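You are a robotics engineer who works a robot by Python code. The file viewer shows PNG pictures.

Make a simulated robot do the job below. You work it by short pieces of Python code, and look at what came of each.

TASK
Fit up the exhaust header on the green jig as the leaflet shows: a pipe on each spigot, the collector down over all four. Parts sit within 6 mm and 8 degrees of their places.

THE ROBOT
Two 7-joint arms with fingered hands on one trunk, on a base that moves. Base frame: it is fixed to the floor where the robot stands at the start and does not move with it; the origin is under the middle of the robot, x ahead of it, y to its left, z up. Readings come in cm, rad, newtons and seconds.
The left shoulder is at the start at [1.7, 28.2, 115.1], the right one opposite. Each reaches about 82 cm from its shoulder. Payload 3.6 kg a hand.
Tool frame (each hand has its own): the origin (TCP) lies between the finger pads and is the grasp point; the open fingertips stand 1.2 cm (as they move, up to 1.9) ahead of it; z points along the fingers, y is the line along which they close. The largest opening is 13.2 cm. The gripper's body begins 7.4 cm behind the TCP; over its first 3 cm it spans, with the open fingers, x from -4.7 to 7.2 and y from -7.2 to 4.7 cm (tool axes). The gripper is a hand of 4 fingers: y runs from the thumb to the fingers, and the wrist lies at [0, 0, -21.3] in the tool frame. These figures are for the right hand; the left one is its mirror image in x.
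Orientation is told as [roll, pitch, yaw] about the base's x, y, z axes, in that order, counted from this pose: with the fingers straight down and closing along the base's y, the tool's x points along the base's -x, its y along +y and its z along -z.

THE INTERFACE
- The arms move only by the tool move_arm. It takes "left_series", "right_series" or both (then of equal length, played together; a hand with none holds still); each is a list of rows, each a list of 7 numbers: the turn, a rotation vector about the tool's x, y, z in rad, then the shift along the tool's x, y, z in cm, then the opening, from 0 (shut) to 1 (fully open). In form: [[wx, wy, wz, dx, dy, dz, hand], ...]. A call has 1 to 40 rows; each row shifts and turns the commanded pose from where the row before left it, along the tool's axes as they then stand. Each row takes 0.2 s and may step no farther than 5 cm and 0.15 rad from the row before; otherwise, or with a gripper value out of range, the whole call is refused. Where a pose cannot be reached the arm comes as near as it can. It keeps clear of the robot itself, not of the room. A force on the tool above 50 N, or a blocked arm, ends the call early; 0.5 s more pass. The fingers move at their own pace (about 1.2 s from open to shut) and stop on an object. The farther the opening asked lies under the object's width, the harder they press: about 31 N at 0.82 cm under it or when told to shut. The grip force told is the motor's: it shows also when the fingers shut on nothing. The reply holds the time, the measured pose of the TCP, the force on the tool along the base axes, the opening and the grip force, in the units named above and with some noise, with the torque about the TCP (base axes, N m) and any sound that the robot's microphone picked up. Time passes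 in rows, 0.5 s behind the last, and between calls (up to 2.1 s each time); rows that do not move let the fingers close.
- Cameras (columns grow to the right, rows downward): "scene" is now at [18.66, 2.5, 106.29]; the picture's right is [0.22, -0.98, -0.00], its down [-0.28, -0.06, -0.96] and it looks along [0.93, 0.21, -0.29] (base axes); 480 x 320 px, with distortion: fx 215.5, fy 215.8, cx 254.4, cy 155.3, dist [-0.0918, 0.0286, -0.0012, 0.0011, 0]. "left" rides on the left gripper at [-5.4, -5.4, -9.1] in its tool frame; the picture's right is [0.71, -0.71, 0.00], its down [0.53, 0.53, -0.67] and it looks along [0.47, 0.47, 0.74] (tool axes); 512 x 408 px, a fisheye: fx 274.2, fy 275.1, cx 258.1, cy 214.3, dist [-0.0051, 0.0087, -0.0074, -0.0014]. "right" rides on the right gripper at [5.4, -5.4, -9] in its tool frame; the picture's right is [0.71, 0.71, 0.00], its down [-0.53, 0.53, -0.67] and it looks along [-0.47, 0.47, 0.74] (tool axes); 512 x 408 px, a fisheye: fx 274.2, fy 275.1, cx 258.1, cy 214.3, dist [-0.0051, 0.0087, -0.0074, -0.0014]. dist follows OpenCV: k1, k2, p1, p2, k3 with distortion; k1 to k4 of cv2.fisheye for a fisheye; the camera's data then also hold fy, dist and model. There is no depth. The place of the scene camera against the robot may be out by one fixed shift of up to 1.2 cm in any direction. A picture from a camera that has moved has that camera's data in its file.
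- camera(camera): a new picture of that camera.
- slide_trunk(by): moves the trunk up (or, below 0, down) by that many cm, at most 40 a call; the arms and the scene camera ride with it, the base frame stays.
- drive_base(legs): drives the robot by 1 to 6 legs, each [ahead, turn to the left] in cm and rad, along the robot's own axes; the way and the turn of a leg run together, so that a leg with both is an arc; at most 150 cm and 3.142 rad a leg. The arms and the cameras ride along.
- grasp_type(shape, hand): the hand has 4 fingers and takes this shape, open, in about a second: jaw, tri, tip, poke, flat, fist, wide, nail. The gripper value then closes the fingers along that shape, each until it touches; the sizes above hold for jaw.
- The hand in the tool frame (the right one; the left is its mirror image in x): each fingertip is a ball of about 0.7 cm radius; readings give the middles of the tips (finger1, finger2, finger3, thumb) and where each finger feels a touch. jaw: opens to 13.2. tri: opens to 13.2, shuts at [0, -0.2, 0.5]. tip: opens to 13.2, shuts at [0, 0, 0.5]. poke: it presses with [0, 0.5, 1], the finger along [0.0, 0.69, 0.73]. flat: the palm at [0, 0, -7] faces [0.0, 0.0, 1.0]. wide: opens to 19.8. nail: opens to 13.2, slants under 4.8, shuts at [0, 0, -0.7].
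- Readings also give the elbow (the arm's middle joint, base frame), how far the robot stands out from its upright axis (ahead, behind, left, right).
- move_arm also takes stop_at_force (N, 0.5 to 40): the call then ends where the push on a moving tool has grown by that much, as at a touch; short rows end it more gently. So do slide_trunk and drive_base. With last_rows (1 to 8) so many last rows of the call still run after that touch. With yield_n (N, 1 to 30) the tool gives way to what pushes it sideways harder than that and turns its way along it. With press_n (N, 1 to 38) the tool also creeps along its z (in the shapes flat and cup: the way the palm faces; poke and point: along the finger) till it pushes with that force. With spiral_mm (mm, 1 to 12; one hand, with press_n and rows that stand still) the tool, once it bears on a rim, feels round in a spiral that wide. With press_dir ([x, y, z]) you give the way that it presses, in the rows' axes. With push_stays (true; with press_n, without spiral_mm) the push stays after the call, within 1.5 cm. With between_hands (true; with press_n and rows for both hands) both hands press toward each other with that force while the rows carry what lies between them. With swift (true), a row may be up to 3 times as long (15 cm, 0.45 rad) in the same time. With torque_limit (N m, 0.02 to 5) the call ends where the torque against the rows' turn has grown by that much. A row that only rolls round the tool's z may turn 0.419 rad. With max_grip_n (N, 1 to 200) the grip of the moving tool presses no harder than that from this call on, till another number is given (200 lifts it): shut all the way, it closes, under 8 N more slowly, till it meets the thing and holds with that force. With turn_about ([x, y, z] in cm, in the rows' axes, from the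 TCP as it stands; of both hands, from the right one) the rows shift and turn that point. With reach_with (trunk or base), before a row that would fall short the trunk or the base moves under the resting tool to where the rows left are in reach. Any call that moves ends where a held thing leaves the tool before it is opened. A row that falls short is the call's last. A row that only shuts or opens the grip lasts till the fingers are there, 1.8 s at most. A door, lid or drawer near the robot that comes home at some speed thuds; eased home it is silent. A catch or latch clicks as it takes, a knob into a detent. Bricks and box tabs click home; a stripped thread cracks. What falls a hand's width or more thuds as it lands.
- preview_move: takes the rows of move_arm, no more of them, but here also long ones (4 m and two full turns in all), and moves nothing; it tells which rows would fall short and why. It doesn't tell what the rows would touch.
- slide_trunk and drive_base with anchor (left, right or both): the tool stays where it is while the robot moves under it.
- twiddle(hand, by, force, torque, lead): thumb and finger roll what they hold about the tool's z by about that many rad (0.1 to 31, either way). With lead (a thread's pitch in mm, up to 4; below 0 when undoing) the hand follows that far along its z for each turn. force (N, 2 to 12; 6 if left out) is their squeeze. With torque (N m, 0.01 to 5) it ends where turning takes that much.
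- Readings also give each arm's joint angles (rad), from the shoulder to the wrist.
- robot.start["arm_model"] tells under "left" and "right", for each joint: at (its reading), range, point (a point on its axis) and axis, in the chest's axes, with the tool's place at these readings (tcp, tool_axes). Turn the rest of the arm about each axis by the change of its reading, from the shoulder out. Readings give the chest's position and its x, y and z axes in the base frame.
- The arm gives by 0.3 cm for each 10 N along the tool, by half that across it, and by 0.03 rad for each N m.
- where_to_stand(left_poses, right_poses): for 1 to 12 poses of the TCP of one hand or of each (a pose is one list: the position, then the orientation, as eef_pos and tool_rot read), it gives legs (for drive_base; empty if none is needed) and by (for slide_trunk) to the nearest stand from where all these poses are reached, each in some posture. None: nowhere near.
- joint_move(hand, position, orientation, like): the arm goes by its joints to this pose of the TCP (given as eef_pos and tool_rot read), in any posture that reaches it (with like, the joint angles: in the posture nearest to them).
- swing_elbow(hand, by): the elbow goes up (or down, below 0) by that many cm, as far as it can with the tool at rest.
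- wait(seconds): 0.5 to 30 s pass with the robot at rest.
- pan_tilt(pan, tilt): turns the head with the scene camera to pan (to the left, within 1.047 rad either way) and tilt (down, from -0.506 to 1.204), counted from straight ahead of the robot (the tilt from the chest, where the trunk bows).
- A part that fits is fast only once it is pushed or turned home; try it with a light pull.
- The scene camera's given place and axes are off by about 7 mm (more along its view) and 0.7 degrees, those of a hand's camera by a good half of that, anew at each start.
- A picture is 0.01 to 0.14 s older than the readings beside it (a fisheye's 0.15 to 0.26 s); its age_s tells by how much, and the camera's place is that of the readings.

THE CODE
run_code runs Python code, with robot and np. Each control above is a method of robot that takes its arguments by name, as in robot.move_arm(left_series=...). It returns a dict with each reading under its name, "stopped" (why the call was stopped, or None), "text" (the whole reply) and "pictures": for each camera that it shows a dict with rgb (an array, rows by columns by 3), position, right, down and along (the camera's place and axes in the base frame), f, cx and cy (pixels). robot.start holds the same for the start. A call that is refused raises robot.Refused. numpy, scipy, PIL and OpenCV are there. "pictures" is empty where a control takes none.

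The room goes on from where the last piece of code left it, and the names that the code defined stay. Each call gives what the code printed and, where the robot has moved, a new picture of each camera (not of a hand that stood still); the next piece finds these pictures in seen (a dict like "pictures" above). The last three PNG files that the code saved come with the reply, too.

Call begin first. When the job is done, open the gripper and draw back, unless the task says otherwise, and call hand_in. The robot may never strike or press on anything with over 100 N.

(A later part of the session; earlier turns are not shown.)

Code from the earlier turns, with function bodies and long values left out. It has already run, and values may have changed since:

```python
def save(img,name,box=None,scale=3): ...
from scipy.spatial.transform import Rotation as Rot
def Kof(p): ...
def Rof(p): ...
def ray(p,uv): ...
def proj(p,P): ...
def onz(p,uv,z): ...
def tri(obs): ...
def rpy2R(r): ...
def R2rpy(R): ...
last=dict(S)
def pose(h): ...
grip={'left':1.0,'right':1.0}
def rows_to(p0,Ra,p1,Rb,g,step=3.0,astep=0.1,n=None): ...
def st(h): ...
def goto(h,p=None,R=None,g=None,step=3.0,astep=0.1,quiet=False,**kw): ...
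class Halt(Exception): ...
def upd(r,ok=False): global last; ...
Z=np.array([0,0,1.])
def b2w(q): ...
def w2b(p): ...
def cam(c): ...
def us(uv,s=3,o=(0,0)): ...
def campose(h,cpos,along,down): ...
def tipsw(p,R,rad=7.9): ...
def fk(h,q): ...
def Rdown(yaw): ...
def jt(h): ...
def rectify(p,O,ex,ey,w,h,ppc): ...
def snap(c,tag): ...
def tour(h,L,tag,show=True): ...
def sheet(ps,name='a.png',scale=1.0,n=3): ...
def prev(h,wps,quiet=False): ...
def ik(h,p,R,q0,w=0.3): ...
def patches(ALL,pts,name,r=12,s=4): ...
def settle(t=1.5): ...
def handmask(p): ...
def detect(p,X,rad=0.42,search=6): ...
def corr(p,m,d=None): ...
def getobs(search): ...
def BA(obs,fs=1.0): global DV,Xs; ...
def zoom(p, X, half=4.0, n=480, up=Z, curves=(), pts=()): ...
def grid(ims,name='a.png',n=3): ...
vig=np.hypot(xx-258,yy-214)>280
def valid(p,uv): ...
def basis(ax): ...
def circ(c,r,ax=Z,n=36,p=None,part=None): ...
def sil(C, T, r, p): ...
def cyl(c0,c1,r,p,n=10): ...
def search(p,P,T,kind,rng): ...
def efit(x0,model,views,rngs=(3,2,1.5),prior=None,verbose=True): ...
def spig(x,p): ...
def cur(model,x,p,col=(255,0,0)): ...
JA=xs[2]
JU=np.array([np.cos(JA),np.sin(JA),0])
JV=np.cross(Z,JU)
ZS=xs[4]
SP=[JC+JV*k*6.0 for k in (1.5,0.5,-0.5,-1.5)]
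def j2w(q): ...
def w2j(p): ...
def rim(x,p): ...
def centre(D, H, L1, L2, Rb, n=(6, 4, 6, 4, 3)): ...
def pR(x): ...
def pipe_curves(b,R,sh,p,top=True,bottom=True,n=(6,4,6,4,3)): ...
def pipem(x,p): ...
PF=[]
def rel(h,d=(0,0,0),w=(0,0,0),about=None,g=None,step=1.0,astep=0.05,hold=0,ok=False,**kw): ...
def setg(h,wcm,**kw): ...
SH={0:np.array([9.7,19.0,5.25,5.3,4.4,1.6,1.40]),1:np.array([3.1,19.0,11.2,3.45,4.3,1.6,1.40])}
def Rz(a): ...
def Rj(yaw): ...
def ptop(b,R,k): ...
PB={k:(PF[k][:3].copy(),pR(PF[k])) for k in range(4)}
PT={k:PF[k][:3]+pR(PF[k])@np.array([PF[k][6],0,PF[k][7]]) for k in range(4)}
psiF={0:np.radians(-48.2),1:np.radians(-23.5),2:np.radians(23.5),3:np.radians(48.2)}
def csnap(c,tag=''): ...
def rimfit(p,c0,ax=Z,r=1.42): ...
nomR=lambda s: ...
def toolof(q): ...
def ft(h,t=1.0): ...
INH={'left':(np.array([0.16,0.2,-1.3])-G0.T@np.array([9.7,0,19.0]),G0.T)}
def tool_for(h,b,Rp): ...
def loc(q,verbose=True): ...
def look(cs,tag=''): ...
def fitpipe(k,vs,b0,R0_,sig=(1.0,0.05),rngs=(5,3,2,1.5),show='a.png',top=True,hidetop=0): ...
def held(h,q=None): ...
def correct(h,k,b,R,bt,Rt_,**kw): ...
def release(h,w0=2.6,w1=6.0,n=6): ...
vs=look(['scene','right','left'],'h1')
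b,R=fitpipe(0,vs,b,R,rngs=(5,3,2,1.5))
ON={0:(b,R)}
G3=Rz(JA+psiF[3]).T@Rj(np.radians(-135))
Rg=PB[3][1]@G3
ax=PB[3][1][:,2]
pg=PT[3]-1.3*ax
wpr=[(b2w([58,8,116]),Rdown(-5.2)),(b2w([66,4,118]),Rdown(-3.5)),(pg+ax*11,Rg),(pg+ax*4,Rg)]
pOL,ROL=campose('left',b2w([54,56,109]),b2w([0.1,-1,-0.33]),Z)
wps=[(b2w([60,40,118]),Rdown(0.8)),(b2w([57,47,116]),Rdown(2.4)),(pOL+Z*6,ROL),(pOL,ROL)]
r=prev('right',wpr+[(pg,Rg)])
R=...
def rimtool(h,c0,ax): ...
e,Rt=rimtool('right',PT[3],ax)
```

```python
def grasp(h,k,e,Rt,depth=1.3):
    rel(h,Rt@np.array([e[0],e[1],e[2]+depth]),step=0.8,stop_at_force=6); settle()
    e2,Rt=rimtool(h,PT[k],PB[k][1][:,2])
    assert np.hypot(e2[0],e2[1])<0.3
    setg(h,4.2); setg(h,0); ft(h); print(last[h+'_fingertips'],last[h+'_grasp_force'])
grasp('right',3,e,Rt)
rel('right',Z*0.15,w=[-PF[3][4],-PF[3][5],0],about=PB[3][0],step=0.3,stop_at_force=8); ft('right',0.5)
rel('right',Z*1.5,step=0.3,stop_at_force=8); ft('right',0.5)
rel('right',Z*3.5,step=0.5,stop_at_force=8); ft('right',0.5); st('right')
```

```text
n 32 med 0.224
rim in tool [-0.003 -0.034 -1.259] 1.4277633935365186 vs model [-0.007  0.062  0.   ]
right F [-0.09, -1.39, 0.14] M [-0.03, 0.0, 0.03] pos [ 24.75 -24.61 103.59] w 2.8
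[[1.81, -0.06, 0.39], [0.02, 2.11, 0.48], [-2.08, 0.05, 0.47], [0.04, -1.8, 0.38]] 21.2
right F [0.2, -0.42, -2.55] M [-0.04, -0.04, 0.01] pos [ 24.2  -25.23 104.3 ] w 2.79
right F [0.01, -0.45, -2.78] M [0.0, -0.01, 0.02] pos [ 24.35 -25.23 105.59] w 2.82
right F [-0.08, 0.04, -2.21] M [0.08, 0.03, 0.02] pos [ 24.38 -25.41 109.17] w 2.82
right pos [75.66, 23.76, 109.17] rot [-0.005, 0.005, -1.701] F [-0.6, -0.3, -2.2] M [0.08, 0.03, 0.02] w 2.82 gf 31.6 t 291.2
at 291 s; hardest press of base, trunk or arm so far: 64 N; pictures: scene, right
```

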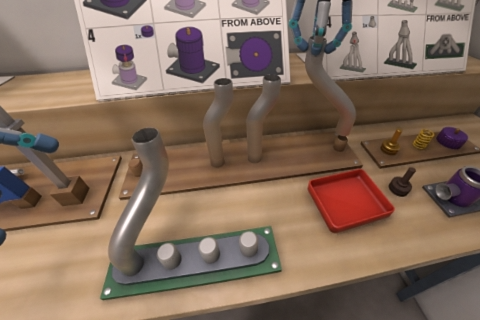

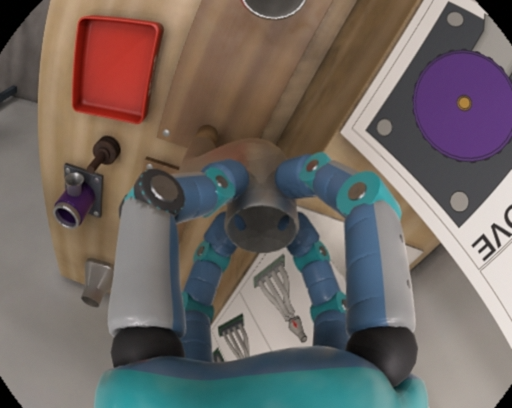

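```python
def sagged(G,k,deg,off=(0,0)):
    Ri=G.T@Rot.from_rotvec([0,-np.radians(deg),0]).as_matrix()
    grip_pt=np.array([SH[k][0],0,SH[k][1]-1.8]); return np.array([off[0],off[1],0.5])-Ri@grip_pt,Ri
INH['right']=sagged(G3,3,1.8,(-0.13,0.15))
rel('right',Z*3,step=1)
Rp=Rz(JA+np.radians(42))
p1,R1=tool_for('right',j2w([3,-33,ZS+4]),Rz(JA+np.radians(60)))
p2,R2=tool_for('right',SP[3]+Z*(ZS+3.0),Rp)
r=prev('right',[(p1,R1),(p2,R2)]); assert 'short' not in r['text']
goto('right',p1,R1,step=1.5,astep=0.05,quiet=True); goto('right',p2,R2,step=1.5,astep=0.05); jt('right')
upd(robot.pan_tilt(pan=0.0,tilt=0.8)); settle()
vs=look(['scene','left','right'],'h4')
b,R=fitpipe(3,vs,*held('right',vs[2]))
```

```text
every row is in reach
right pos [53.24, 42.37, 111.1] rot [0.008, -0.028, -2.203] F [-0.2, 0.0, -2.6] M [0.07, -0.06, 0.02] w 2.77 gf 30.7 t 298.6
  err [-0.387  0.096 -0.17 ] 0.0081
right q [1.534, 0.305, -1.316, 1.571, -1.59, 1.55, -0.686] elbow(b) [ 59.706  -0.478 134.02 ] tcp(b) [ 62.178  27.633 111.1  ]
loc scene 11 [ 0.04  -0.049  0.076] [ 0.781 -0.556 -0.059] res [0.1 0.2 0.2 0.2 0.1 0.2 0.1 0.  0.2 0.1 0.1]
loc left 9 [ 0.062 -0.057 -0.05 ] [-1.286 -2.013  1.877] res [0.2 0.3 0.3 0.1 0.2 0.1 0.4 0.1 2.8]
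n 200 med 0.256
pipe 3 foot [-0.165 -9.004 93.455] top [  7.059  -2.196 112.338] lean deg [-0.503  1.589] psi 40.36 sd [0.02 0.02 0.02] [0.242 0.346 0.577]
at 301 s; hardest press of base, trunk or arm so far: 64 N; pictures: scene, right, a.png
```

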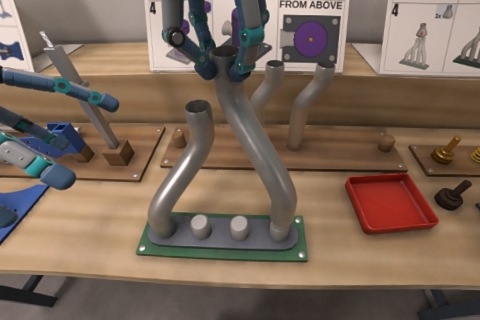

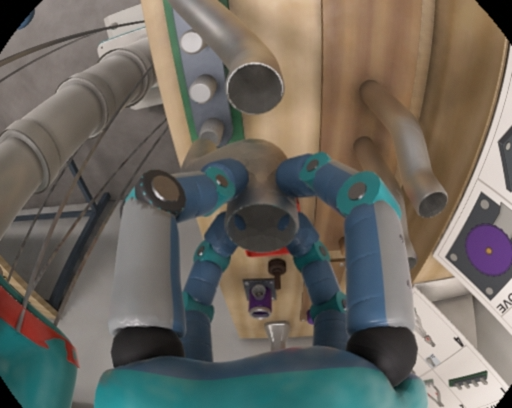

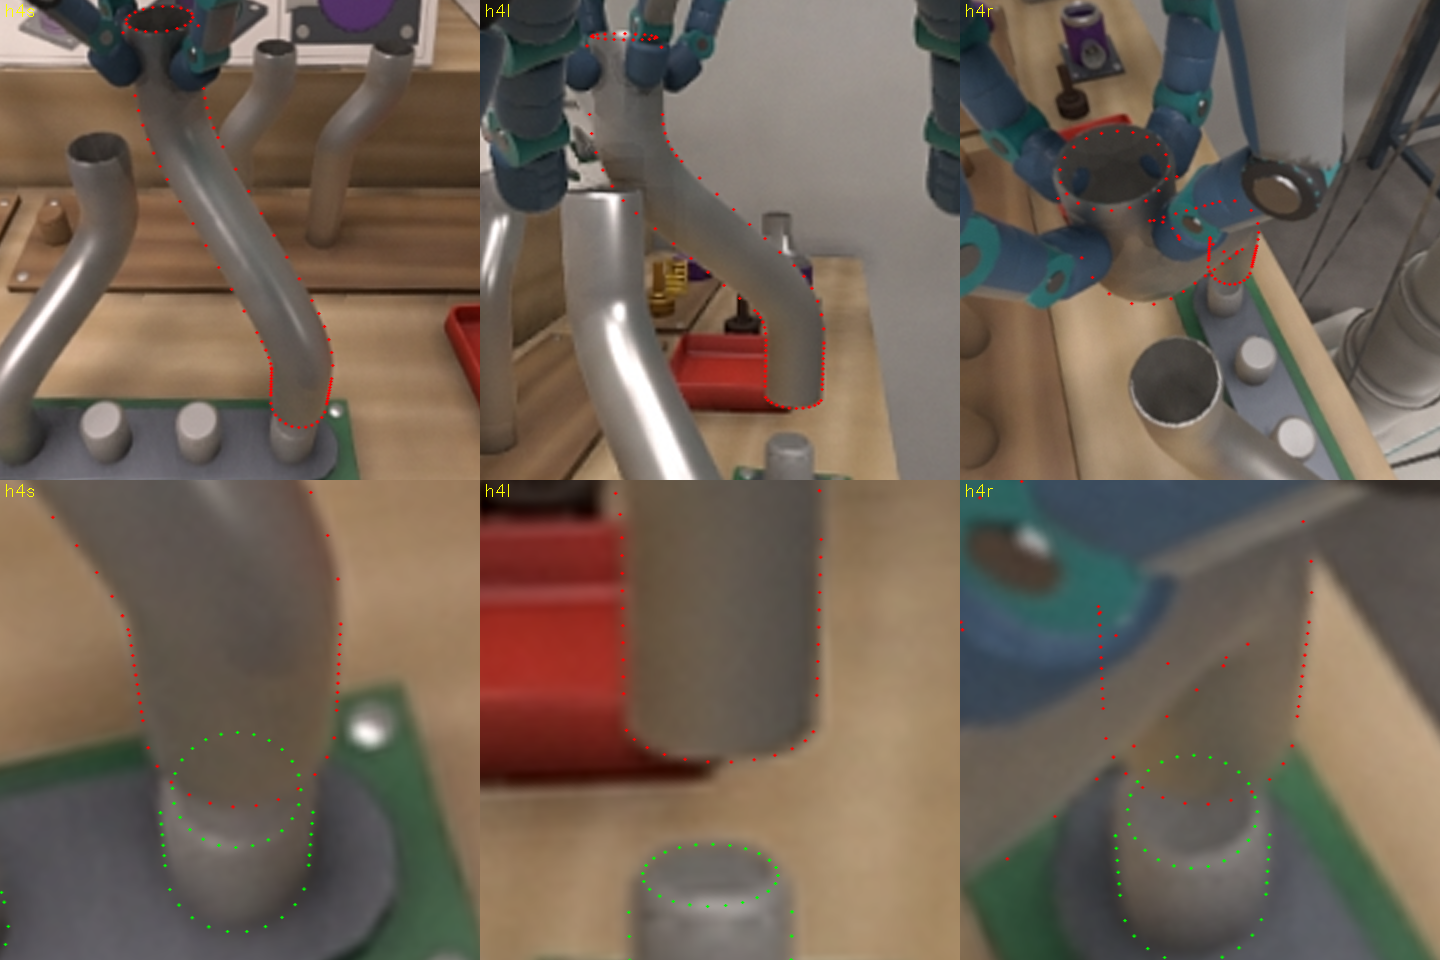

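```python
psiF[3]=np.radians(46.0)
b,R=correct('right',3,b,R,SP[3]+Z*(ZS+0.8),Rz(JA+psiF[3]),stop_at_force=4); settle()
vs=look(['scene','left','right'],'h4'); b,R=fitpipe(3,vs,b,R,rngs=(3,2,1.5)); ft('right',0.5)
```

```text
loc scene 11 [ 0.04  -0.046  0.077] [ 0.796 -0.519 -0.029] res [0.1 0.2 0.2 0.2 0.2 0.2 0.1 0.  0.2 0.1 0.1]
loc left 8 [ 0.087 -0.059 -0.031] [-0.59  -1.32   1.288] res [0.2 0.2 0.2 0.1 0.2 0.1 0.4 0.1]
n 198 med 0.25
pipe 3 foot [-0.119 -9.029 91.336] top [  6.768  -2.123 110.308] lean deg [ 0.726 -0.479] psi 46.75 sd [0.026 0.02  0.019] [0.211 0.351 0.566]
right F [-0.41, -0.03, -2.14] M [0.04, -0.09, 0.03] pos [  6.62  -1.96 109.03] w 2.75
at 305 s; hardest press of base, trunk or arm so far: 64 N; pictures: scene, right, a.png
```

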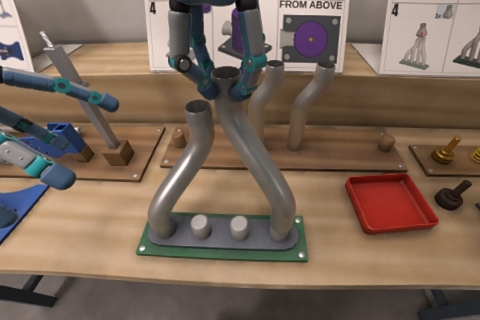

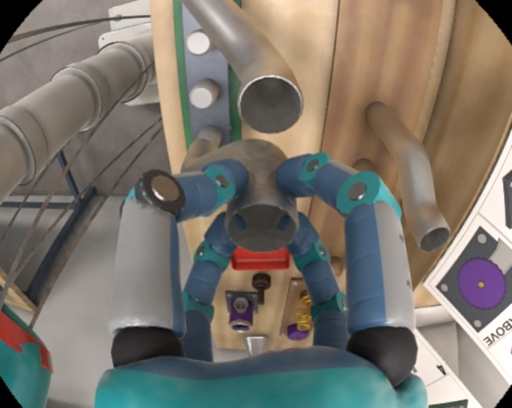

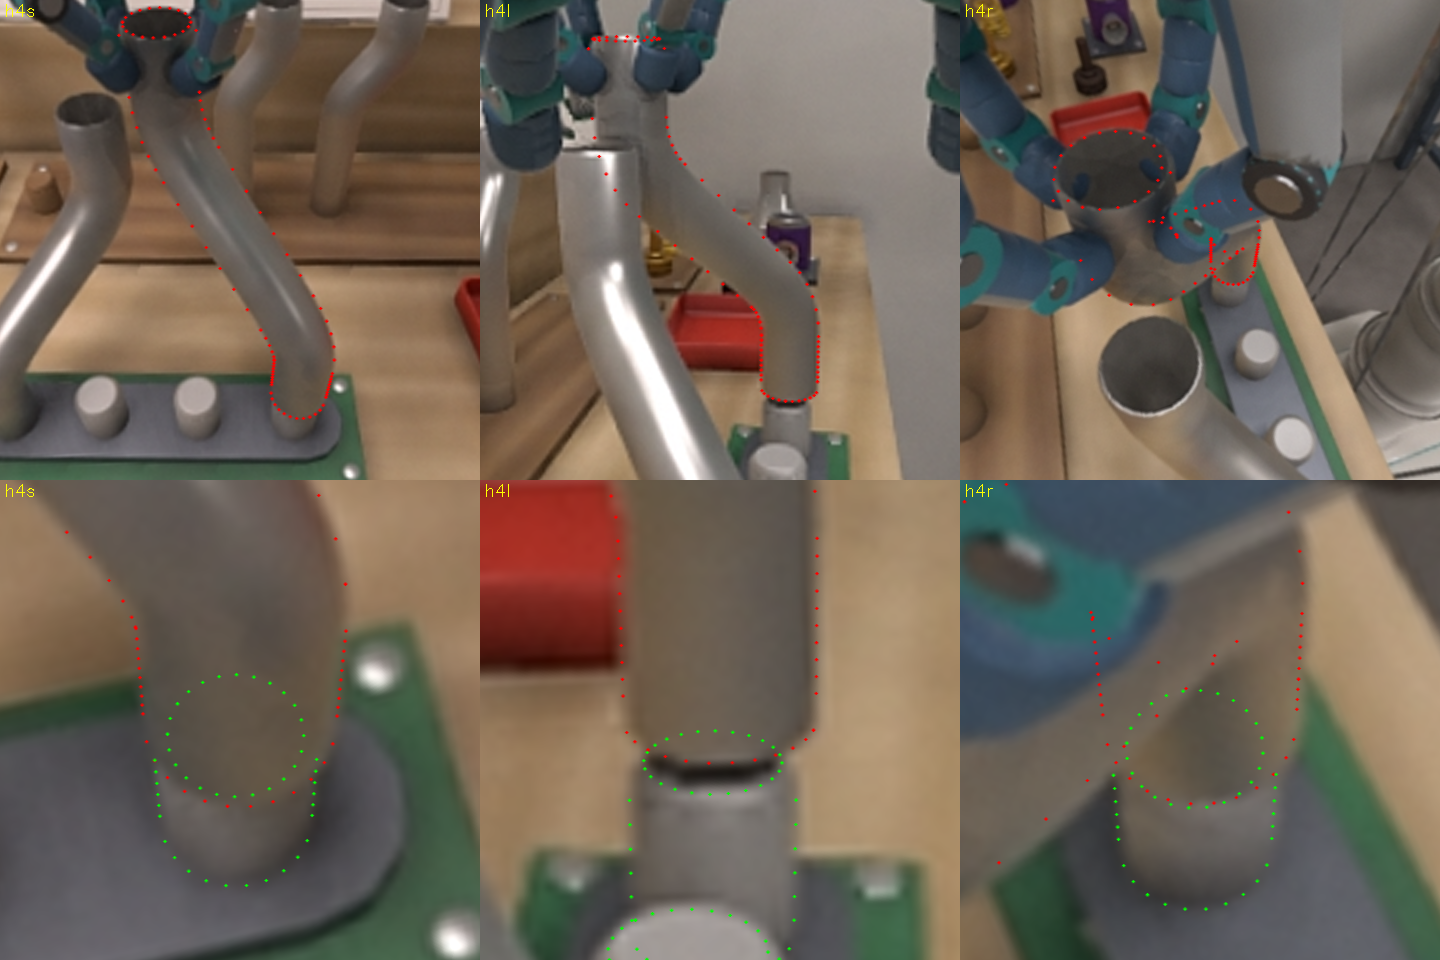

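```python
z0=last['right_eef_pos'][2]
rel('right',0.10*JU+0.03*JV)
r=rel('right',-Z*2.2,step=0.2,stop_at_force=3,ok=True); ft('right')
if not r['stopped']:
    r=rel('right',-Z*1.5,step=0.15,stop_at_force=3,ok=True); ft('right')
vs=look(['scene','left','right'],'h4'); b,R=fitpipe(3,vs,SP[3]+Z*(b[2]-(z0-last['right_eef_pos'][2])),R,rngs=(3,2,1.5))
```

```text
right F [0.05, -0.23, -2.4] M [0.09, -0.05, -0.01] pos [  6.67  -2.04 107.05] w 2.73
right F [0.17, -0.07, -2.63] M [0.07, -0.08, 0.01] pos [  6.76  -1.99 105.33] w 2.76
loc scene 11 [ 0.041 -0.049  0.078] [ 0.798 -0.489 -0.02 ] res [0.1 0.2 0.2 0.2 0.2 0.2 0.1 0.  0.1 0.1 0.1]
loc left 8 [ 0.086 -0.054 -0.042] [-0.798 -1.475  1.115] res [0.2 0.2 0.3 0.1 0.2 0.5 0.1 0.1]
n 196 med 0.204
pipe 3 foot [-0.061 -8.982 87.662] top [  6.8    -2.113 106.658] lean deg [ 0.644 -0.589] psi 46.74 sd [0.021 0.02  0.019] [0.23  0.373 0.665]
at 313 s; hardest press of base, trunk or arm so far: 64 N; pictures: scene, right, a.png
```

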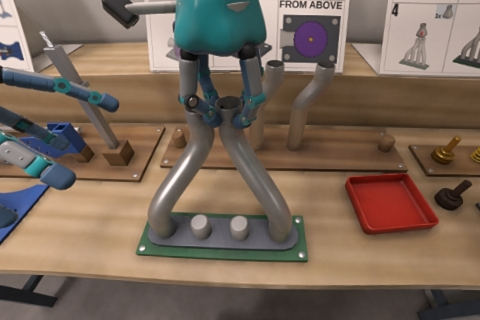

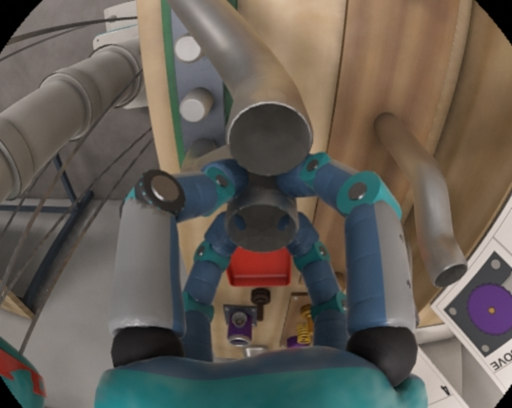

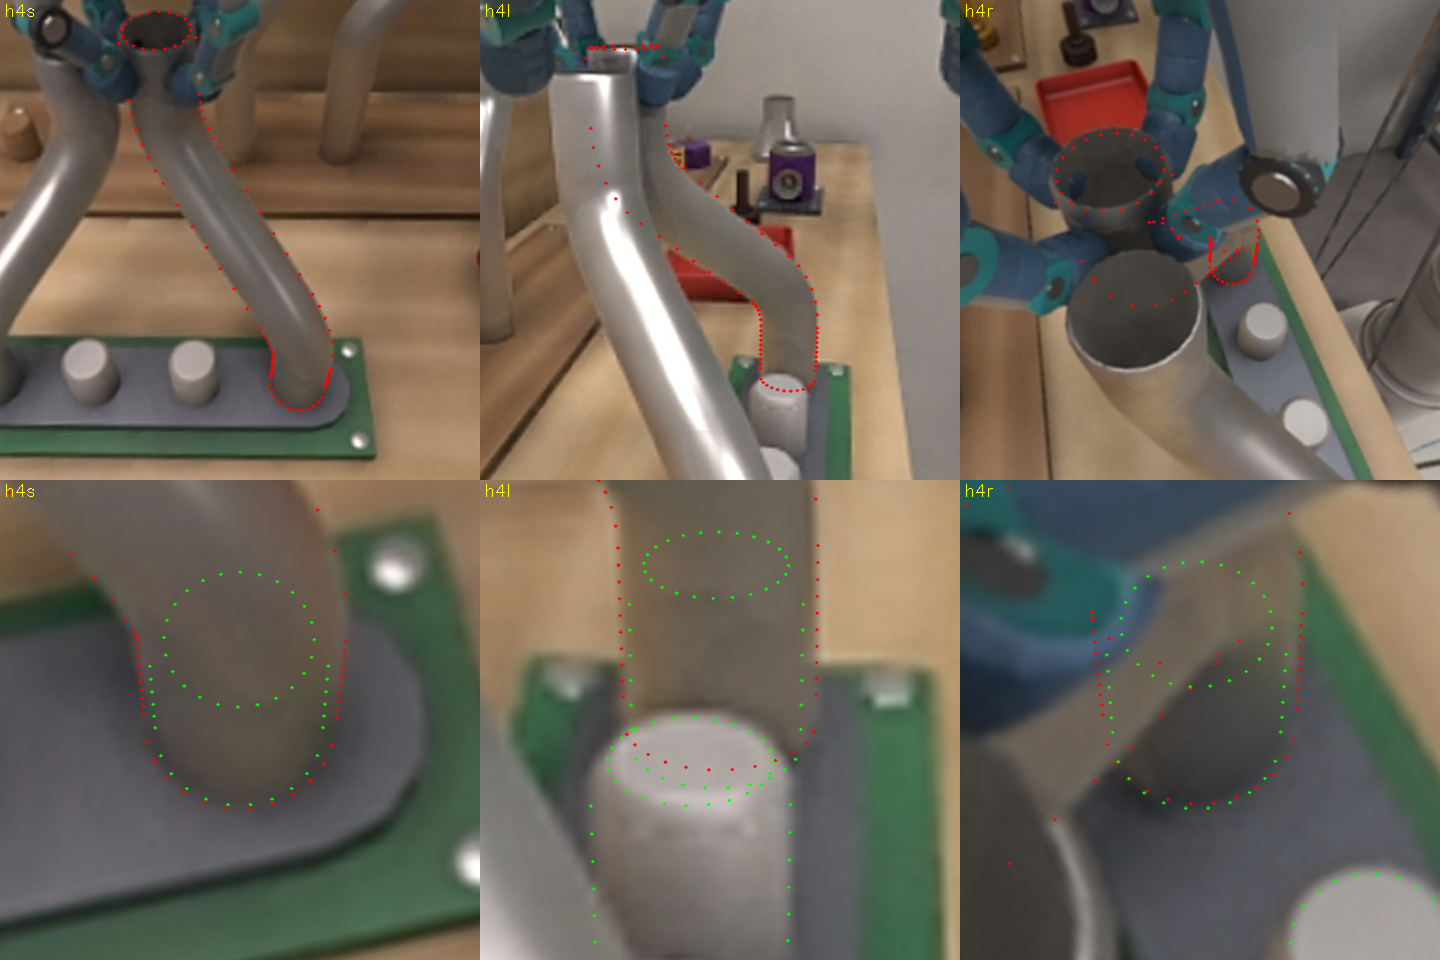

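```python
rel('right',w=[0,0,np.radians(1.0)],about=SP[3],step=0.1,stop_at_force=2); ft('right')
r=rel('right',-Z*0.9,step=0.08,stop_at_force=2.0,ok=True); ft('right')
assert r['stopped']
release('right',2.8,4.6,5); ft('right')
rel('right',Z*5,step=0.7,stop_at_force=3); setg('right',13.2); settle()
vs=look(['scene','left','right'],'h4'); b,R=fitpipe(3,vs,b-Z*0.4,R,rngs=(5,3,2,1.5)); ON[3]=(b,R)
ON[0]=fitpipe(0,vs,*ON[0],rngs=(3,2,1.5),show=None)
```

```text
right F [0.21, -0.24, -2.13] M [0.09, -0.09, -0.03] pos [  6.56  -1.86 105.44] w 2.76
STOPPED: stopped in row 8 (right hand): the force on the tool changed by as much as was asked; the commanded pose now lies on the row's line, as far along as the tool got
right F [0.64, 0.31, -1.01] M [0.09, -0.06, 0.02] pos [  6.64  -1.81 105.03] w 2.76
right F [-0.28, 0.09, -0.11] M [-0.02, -0.03, 0.02] pos [  6.64  -1.79 105.05] w 4.58
loc scene 11 [ 0.036 -0.051  0.08 ] [ 0.782 -0.514 -0.064] res [0.1 0.2 0.2 0.3 0.2 0.2 0.1 0.  0.2 0.1 0.1]
loc left 8 [ 0.067 -0.052 -0.06 ] [-1.627 -2.243  1.76 ] res [0.1 0.4 0.3 0.2 0.2 0.2 0.2 2.4]
loc right 5 [ 0.053  0.046 -0.053] [ 1.868 -2.593 -2.105] res [1.1 0.2 0.2 0.1 0.4]
n 245 med 0.239
pipe 3 foot [-0.042 -9.002 87.299] top [  7.035  -1.742 106.069] lean deg [1.365 0.536] psi 46.91 sd [0.022 0.019 0.018] [0.203 0.349 0.613]
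n 220 med 0.239
pipe 0 foot [-0.021  8.979 87.277] top [  6.718   1.381 106.037] lean deg [ 0.986 -0.978] psi -48.6 sd [0.016 0.02  0.017] [0.18  0.137 0.331]
at 326 s; hardest press of base, trunk or arm so far: 64 N; pictures: scene, right, a.png
```

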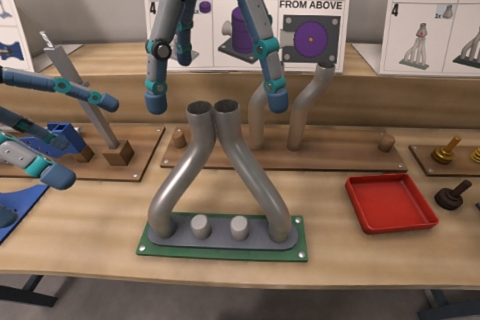

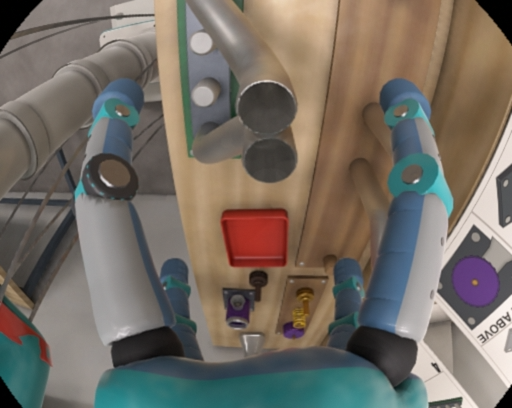

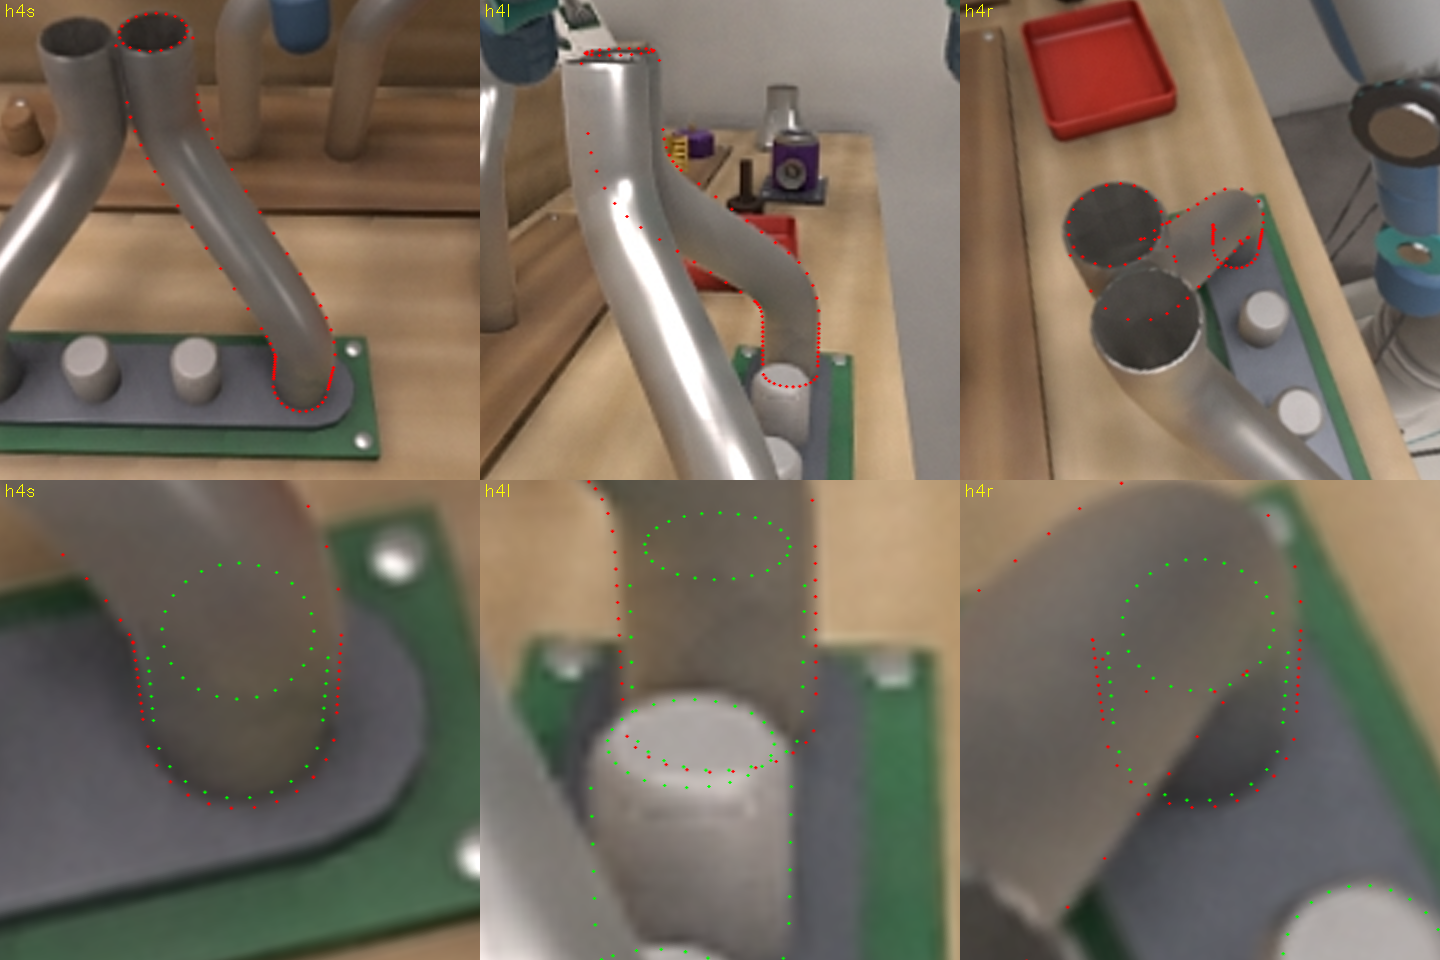

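```python
rel('right',Z*6,step=1.5)
G1=Rz(JA+psiF[1]).T@Rj(np.radians(-45))
k=1; Rp=Rz(PF[k][3]); PB[k]=(PB[k][0],Rp); Rg=Rp@G1; ax=Z; pg=PT[k]-0.5*Z
wpr=[(pg+Z*11,Rg),(pg+Z*4,Rg)]
r=prev('right',wpr+[(pg,Rg)]); assert 'short' not in r['text']
goto('right',*wpr[0],quiet=True); setg('right',7); goto('right',*wpr[1]); jt('right'); settle()
e,Rt=rimtool('right',PT[k],Z)
```

```text
every row is in reach
right pos [68.47, 39.92, 108.85] rot [-0.004, -0.003, -1.69] F [0.2, 0.4, -0.2] M [0.03, -0.02, 0.03] w 6.92 gf 0.1 t 332.7
  err [0.163 0.104 0.032] 0.0055
right q [1.484, 0.344, -1.323, 1.114, -1.609, 1.489, -1.703] elbow(b) [ 59.625  -2.141 132.62 ] tcp(b) [ 76.304  21.434 108.85 ]
n 33 med 0.132
rim in tool [-0.096  0.063  3.552] 1.4192365081934961 vs model [0.213 0.075 0.   ]
at 334 s; hardest press of base, trunk or arm so far: 64 N; pictures: scene, right
```

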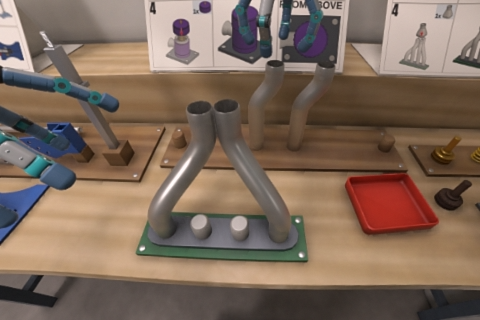

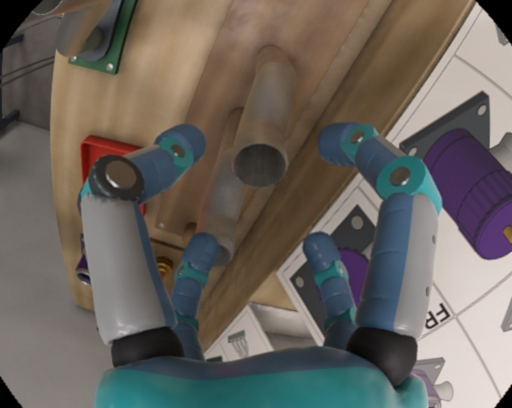

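```python
grasp('right',1,e,Rt,depth=0.55)
rel('right',Z*1.5,step=0.3,stop_at_force=8); ft('right',0.5)
rel('right',Z*4,step=0.5,stop_at_force=8); ft('right',0.5); st('right')
```

```text
n 32 med 0.16
rim in tool [ 0.107 -0.05  -0.562] 1.4269670759727424 vs model [ 0.169 -0.03   0.   ]
right F [-0.28, 0.36, 0.02] M [-0.01, 0.02, 0.03] pos [ 21.07  -8.14 104.77] w 2.63
[[1.99, -0.05, 0.49], [-0.02, 1.92, 0.5], [-1.99, -0.04, 0.52], [0.06, -1.74, 0.48]] 30.5
right F [0.1, 0.47, -1.98] M [0.01, 0.0, 0.01] pos [ 21.03  -8.33 106.26] w 2.63
right F [0.07, 0.06, -2.07] M [-0.04, -0.04, 0.01] pos [ 20.94  -8.26 110.11] w 2.62
right pos [68.35, 39.65, 110.11] rot [-0.002, -0.003, -1.69] F [0.7, -0.1, -2.3] M [-0.04, -0.04, 0.01] w 2.62 gf 30.9 t 347.2
at 347 s; hardest press of base, trunk or arm so far: 64 N; pictures: scene, right
```

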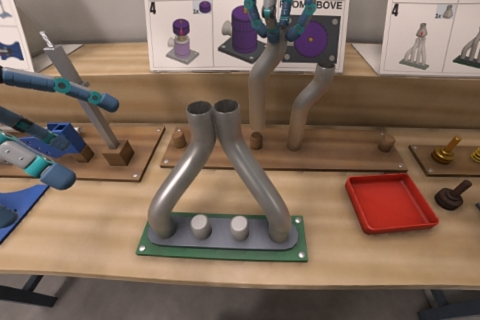

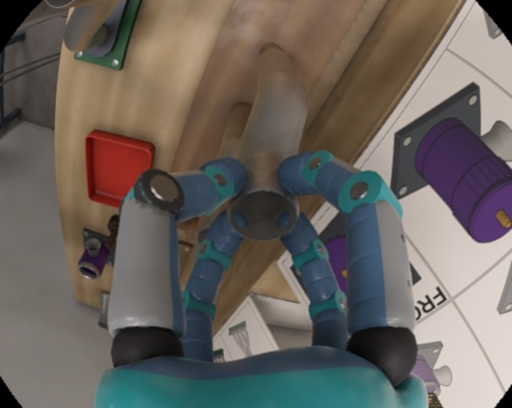

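```python
def inh(G,k,depth,deg,off):
    Ri=G.T@Rot.from_rotvec([0,-np.radians(deg),0]).as_matrix()
    return np.array([off[0],off[1],0.5])-Ri@np.array([SH[k][0],0,SH[k][1]-depth-0.5]),Ri
INH['right']=inh(G1,1,0.56,0.5,(0,0.09))
Rf=Rz(JA+psiF[1])
p0,R0c=pose('right')
wps=[(np.r_[p0[:2]-2*JU[:2],127.5],R0c),tool_for('right',j2w([-1.5,2.5,109]),Rf),tool_for('right',j2w([-1.5,2.7,ZS+5]),Rf),tool_for('right',j2w([-0.3,3,ZS+2.5]),Rf)]
r=prev('right',wps); assert 'short' not in r['text']
for p,R in wps[:2]: goto('right',p,R,step=1.5,astep=0.06,quiet=True)
jt('right')
rel('left',Z*3-JU*1.0,step=1.5)
for p,R in wps[2:]: goto('right',p,R,step=1.0,quiet=True,stop_at_force=3)
settle(); vs=look(['scene','left','right'],'h2')
b,R=fitpipe(1,vs,*held('right',vs[2]))
```

```text
every row is in reach
right q [1.827, 0.288, -1.094, 1.583, -1.321, 1.724, -2.185] elbow(b) [ 58.284   2.722 143.71 ] tcp(b) [ 56.46   31.194 127.46 ]
loc scene 9 [ 0.041 -0.052  0.075] [ 0.899 -0.317  0.181] res [0.  0.2 0.2 0.1 1.  0.  0.2 0.2 0.2]
loc left 6 [ 0.048 -0.02  -0.075] [-0.683 -1.077  1.773] res [0.3 0.1 0.1 0.1 0.2 2.5]
loc right 9 [0.007 0.009 0.019] [-0.709 -0.951 -0.772] res [0.1 0.2 2.4 0.1 0.1 0.  0.2 0.1 0.1]
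n 228 med 0.283
pipe 1 foot [-0.317  3.077 93.166] top [  2.517   1.682 112.156] lean deg [0.412 0.396] psi -29.5 sd [0.02  0.027 0.017] [0.179 0.108 0.706]
at 364 s; hardest press of base, trunk or arm so far: 64 N; pictures: scene, right, left, a.png
```

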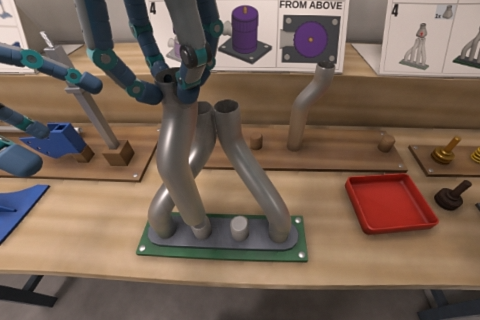

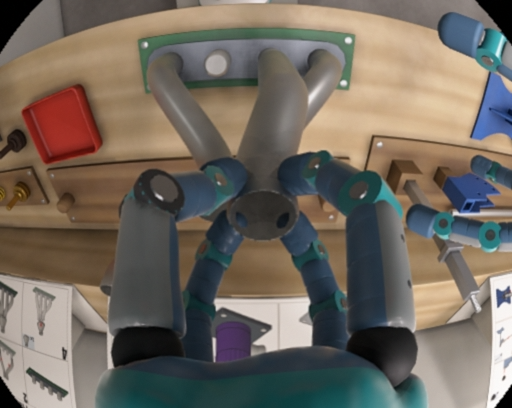

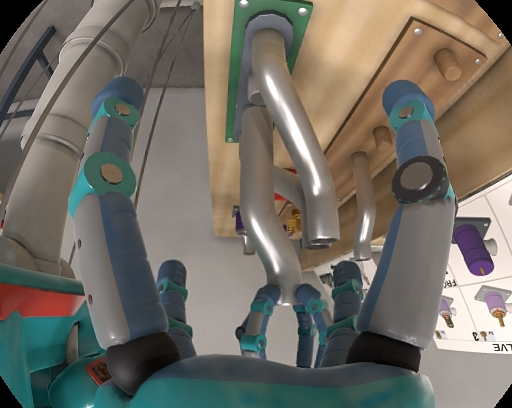

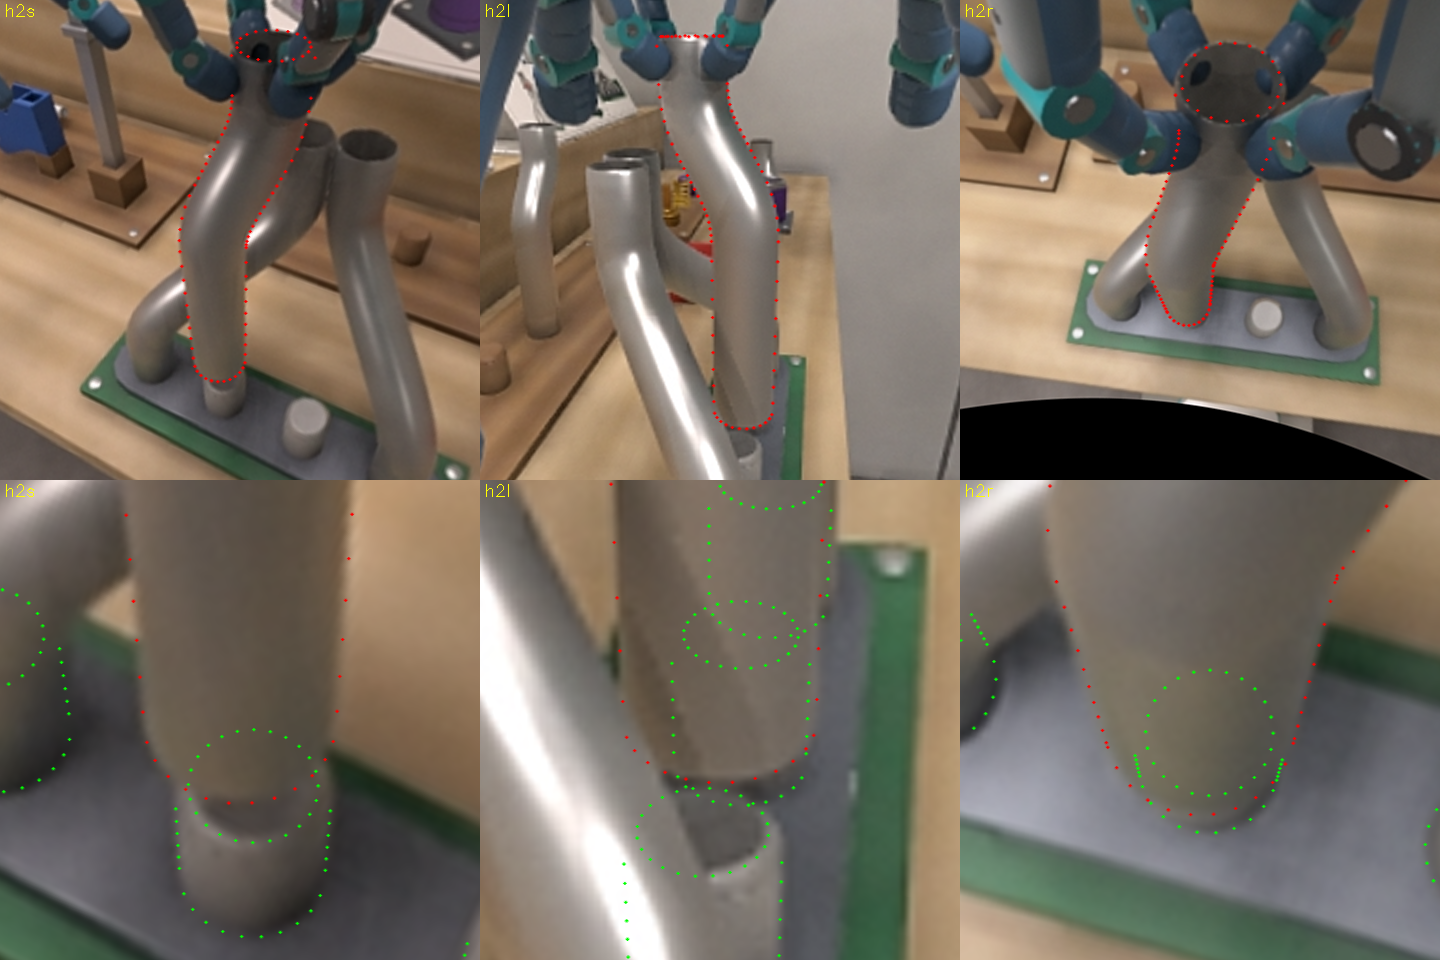

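```python
b,R=correct('right',1,b,R,SP[1]+Z*(ZS+0.8),Rz(JA+psiF[1]),stop_at_force=3); settle()
vs=look(['scene','left','right'],'h2'); b,R=fitpipe(1,vs,b,R,rngs=(3,2,1.5)); ft('right',0.5)
```

```text
loc scene 9 [ 0.05  -0.045  0.067] [ 0.668 -0.313 -0.122] res [0.2 0.2 0.2 0.1 0.1 0.  0.2 0.1 0.1]
loc left 5 [ 0.071 -0.025 -0.063] [-0.108 -0.521  1.016] res [0.2 0.1 0.1 0.3 0.1]
loc right 9 [-0.043 -0.021 -0.026] [-0.319  0.139 -1.198] res [0.1 0.2 2.9 0.1 0.1 0.1 0.2 0.2 0.2]
n 228 med 0.281
pipe 1 foot [ 0.055  3.074 91.234] top [  2.807   1.849 110.248] lean deg [-0.249  0.093] psi -23.9 sd [0.02  0.023 0.014] [0.175 0.099 0.861]
right F [-0.28, 0.12, -2.04] M [0.01, -0.01, 0.04] pos [  2.61   1.67 109.64] w 2.65
at 368 s; hardest press of base, trunk or arm so far: 64 N; pictures: scene, right, a.png
```

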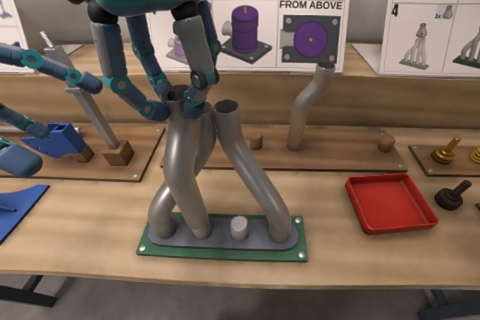

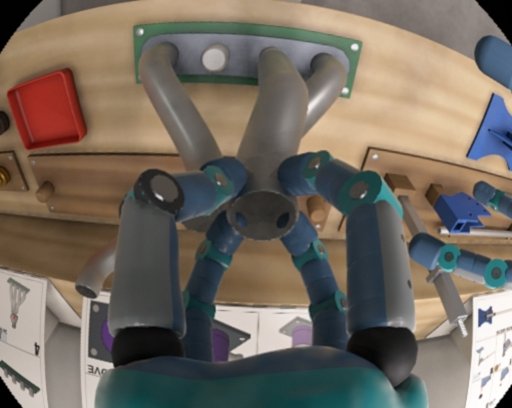

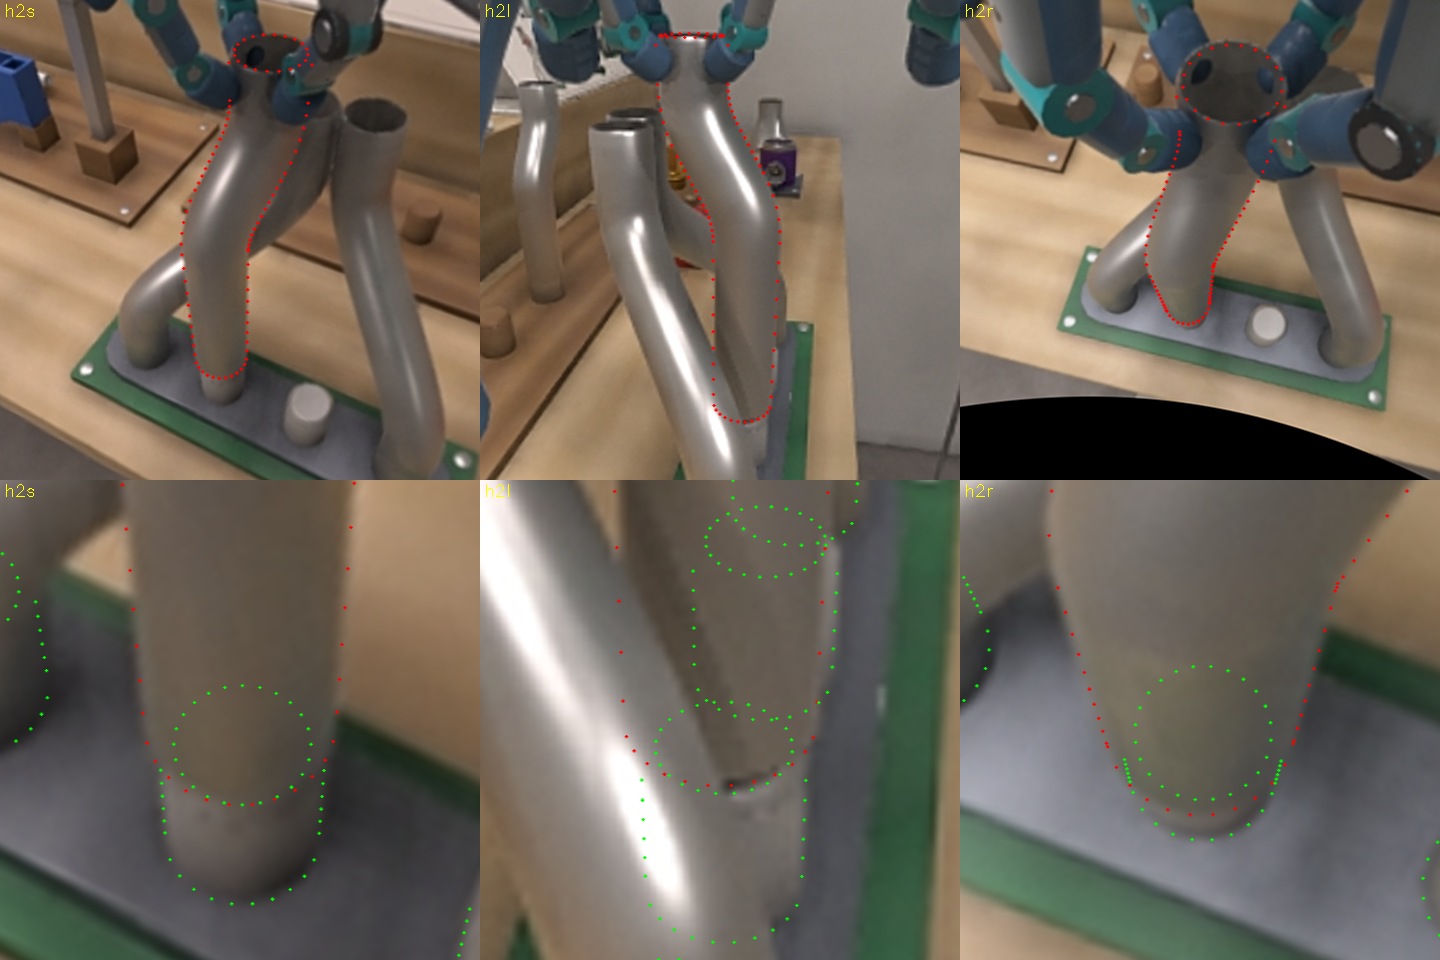

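```python
z0=last['right_eef_pos'][2]
r=rel('right',-Z*2.7-0.04*JU-0.06*JV,step=0.2,stop_at_force=3,ok=True); ft('right')
vs=look(['scene','left','right'],'h2'); b,R=fitpipe(1,vs,SP[1]+Z*(b[2]-(z0-last['right_eef_pos'][2])),R,rngs=(3,2,1.5))
```

```text
right F [0.03, 0.13, -1.94] M [-0.03, -0.08, 0.01] pos [  2.67   1.74 107.03] w 2.65
loc scene 10 [ 0.052 -0.029  0.07 ] [0.096 0.065 0.297] res [0.1 0.2 0.2 0.1 0.1 2.7 0.1 0.2 0.2 0.1]
loc left 4 [ 0.091 -0.026 -0.062] [ 0.312 -0.259  0.356] res [0.1 0.1 0.2 0.1]
loc right 7 [-0.051  0.046  0.062] [-0.562 -0.82  -0.375] res [0.2 0.2 1.4 0.1 0.1 0.2 0.1]
n 225 med 0.298
pipe 1 foot [ 0.006  2.944 88.574] top [  2.669   1.699 107.599] lean deg [-0.611 -0.188] psi -22.44 sd [0.018 0.021 0.016] [0.146 0.099 0.738]
at 372 s; hardest press of base, trunk or arm so far: 64 N; pictures: scene, right, a.png
```

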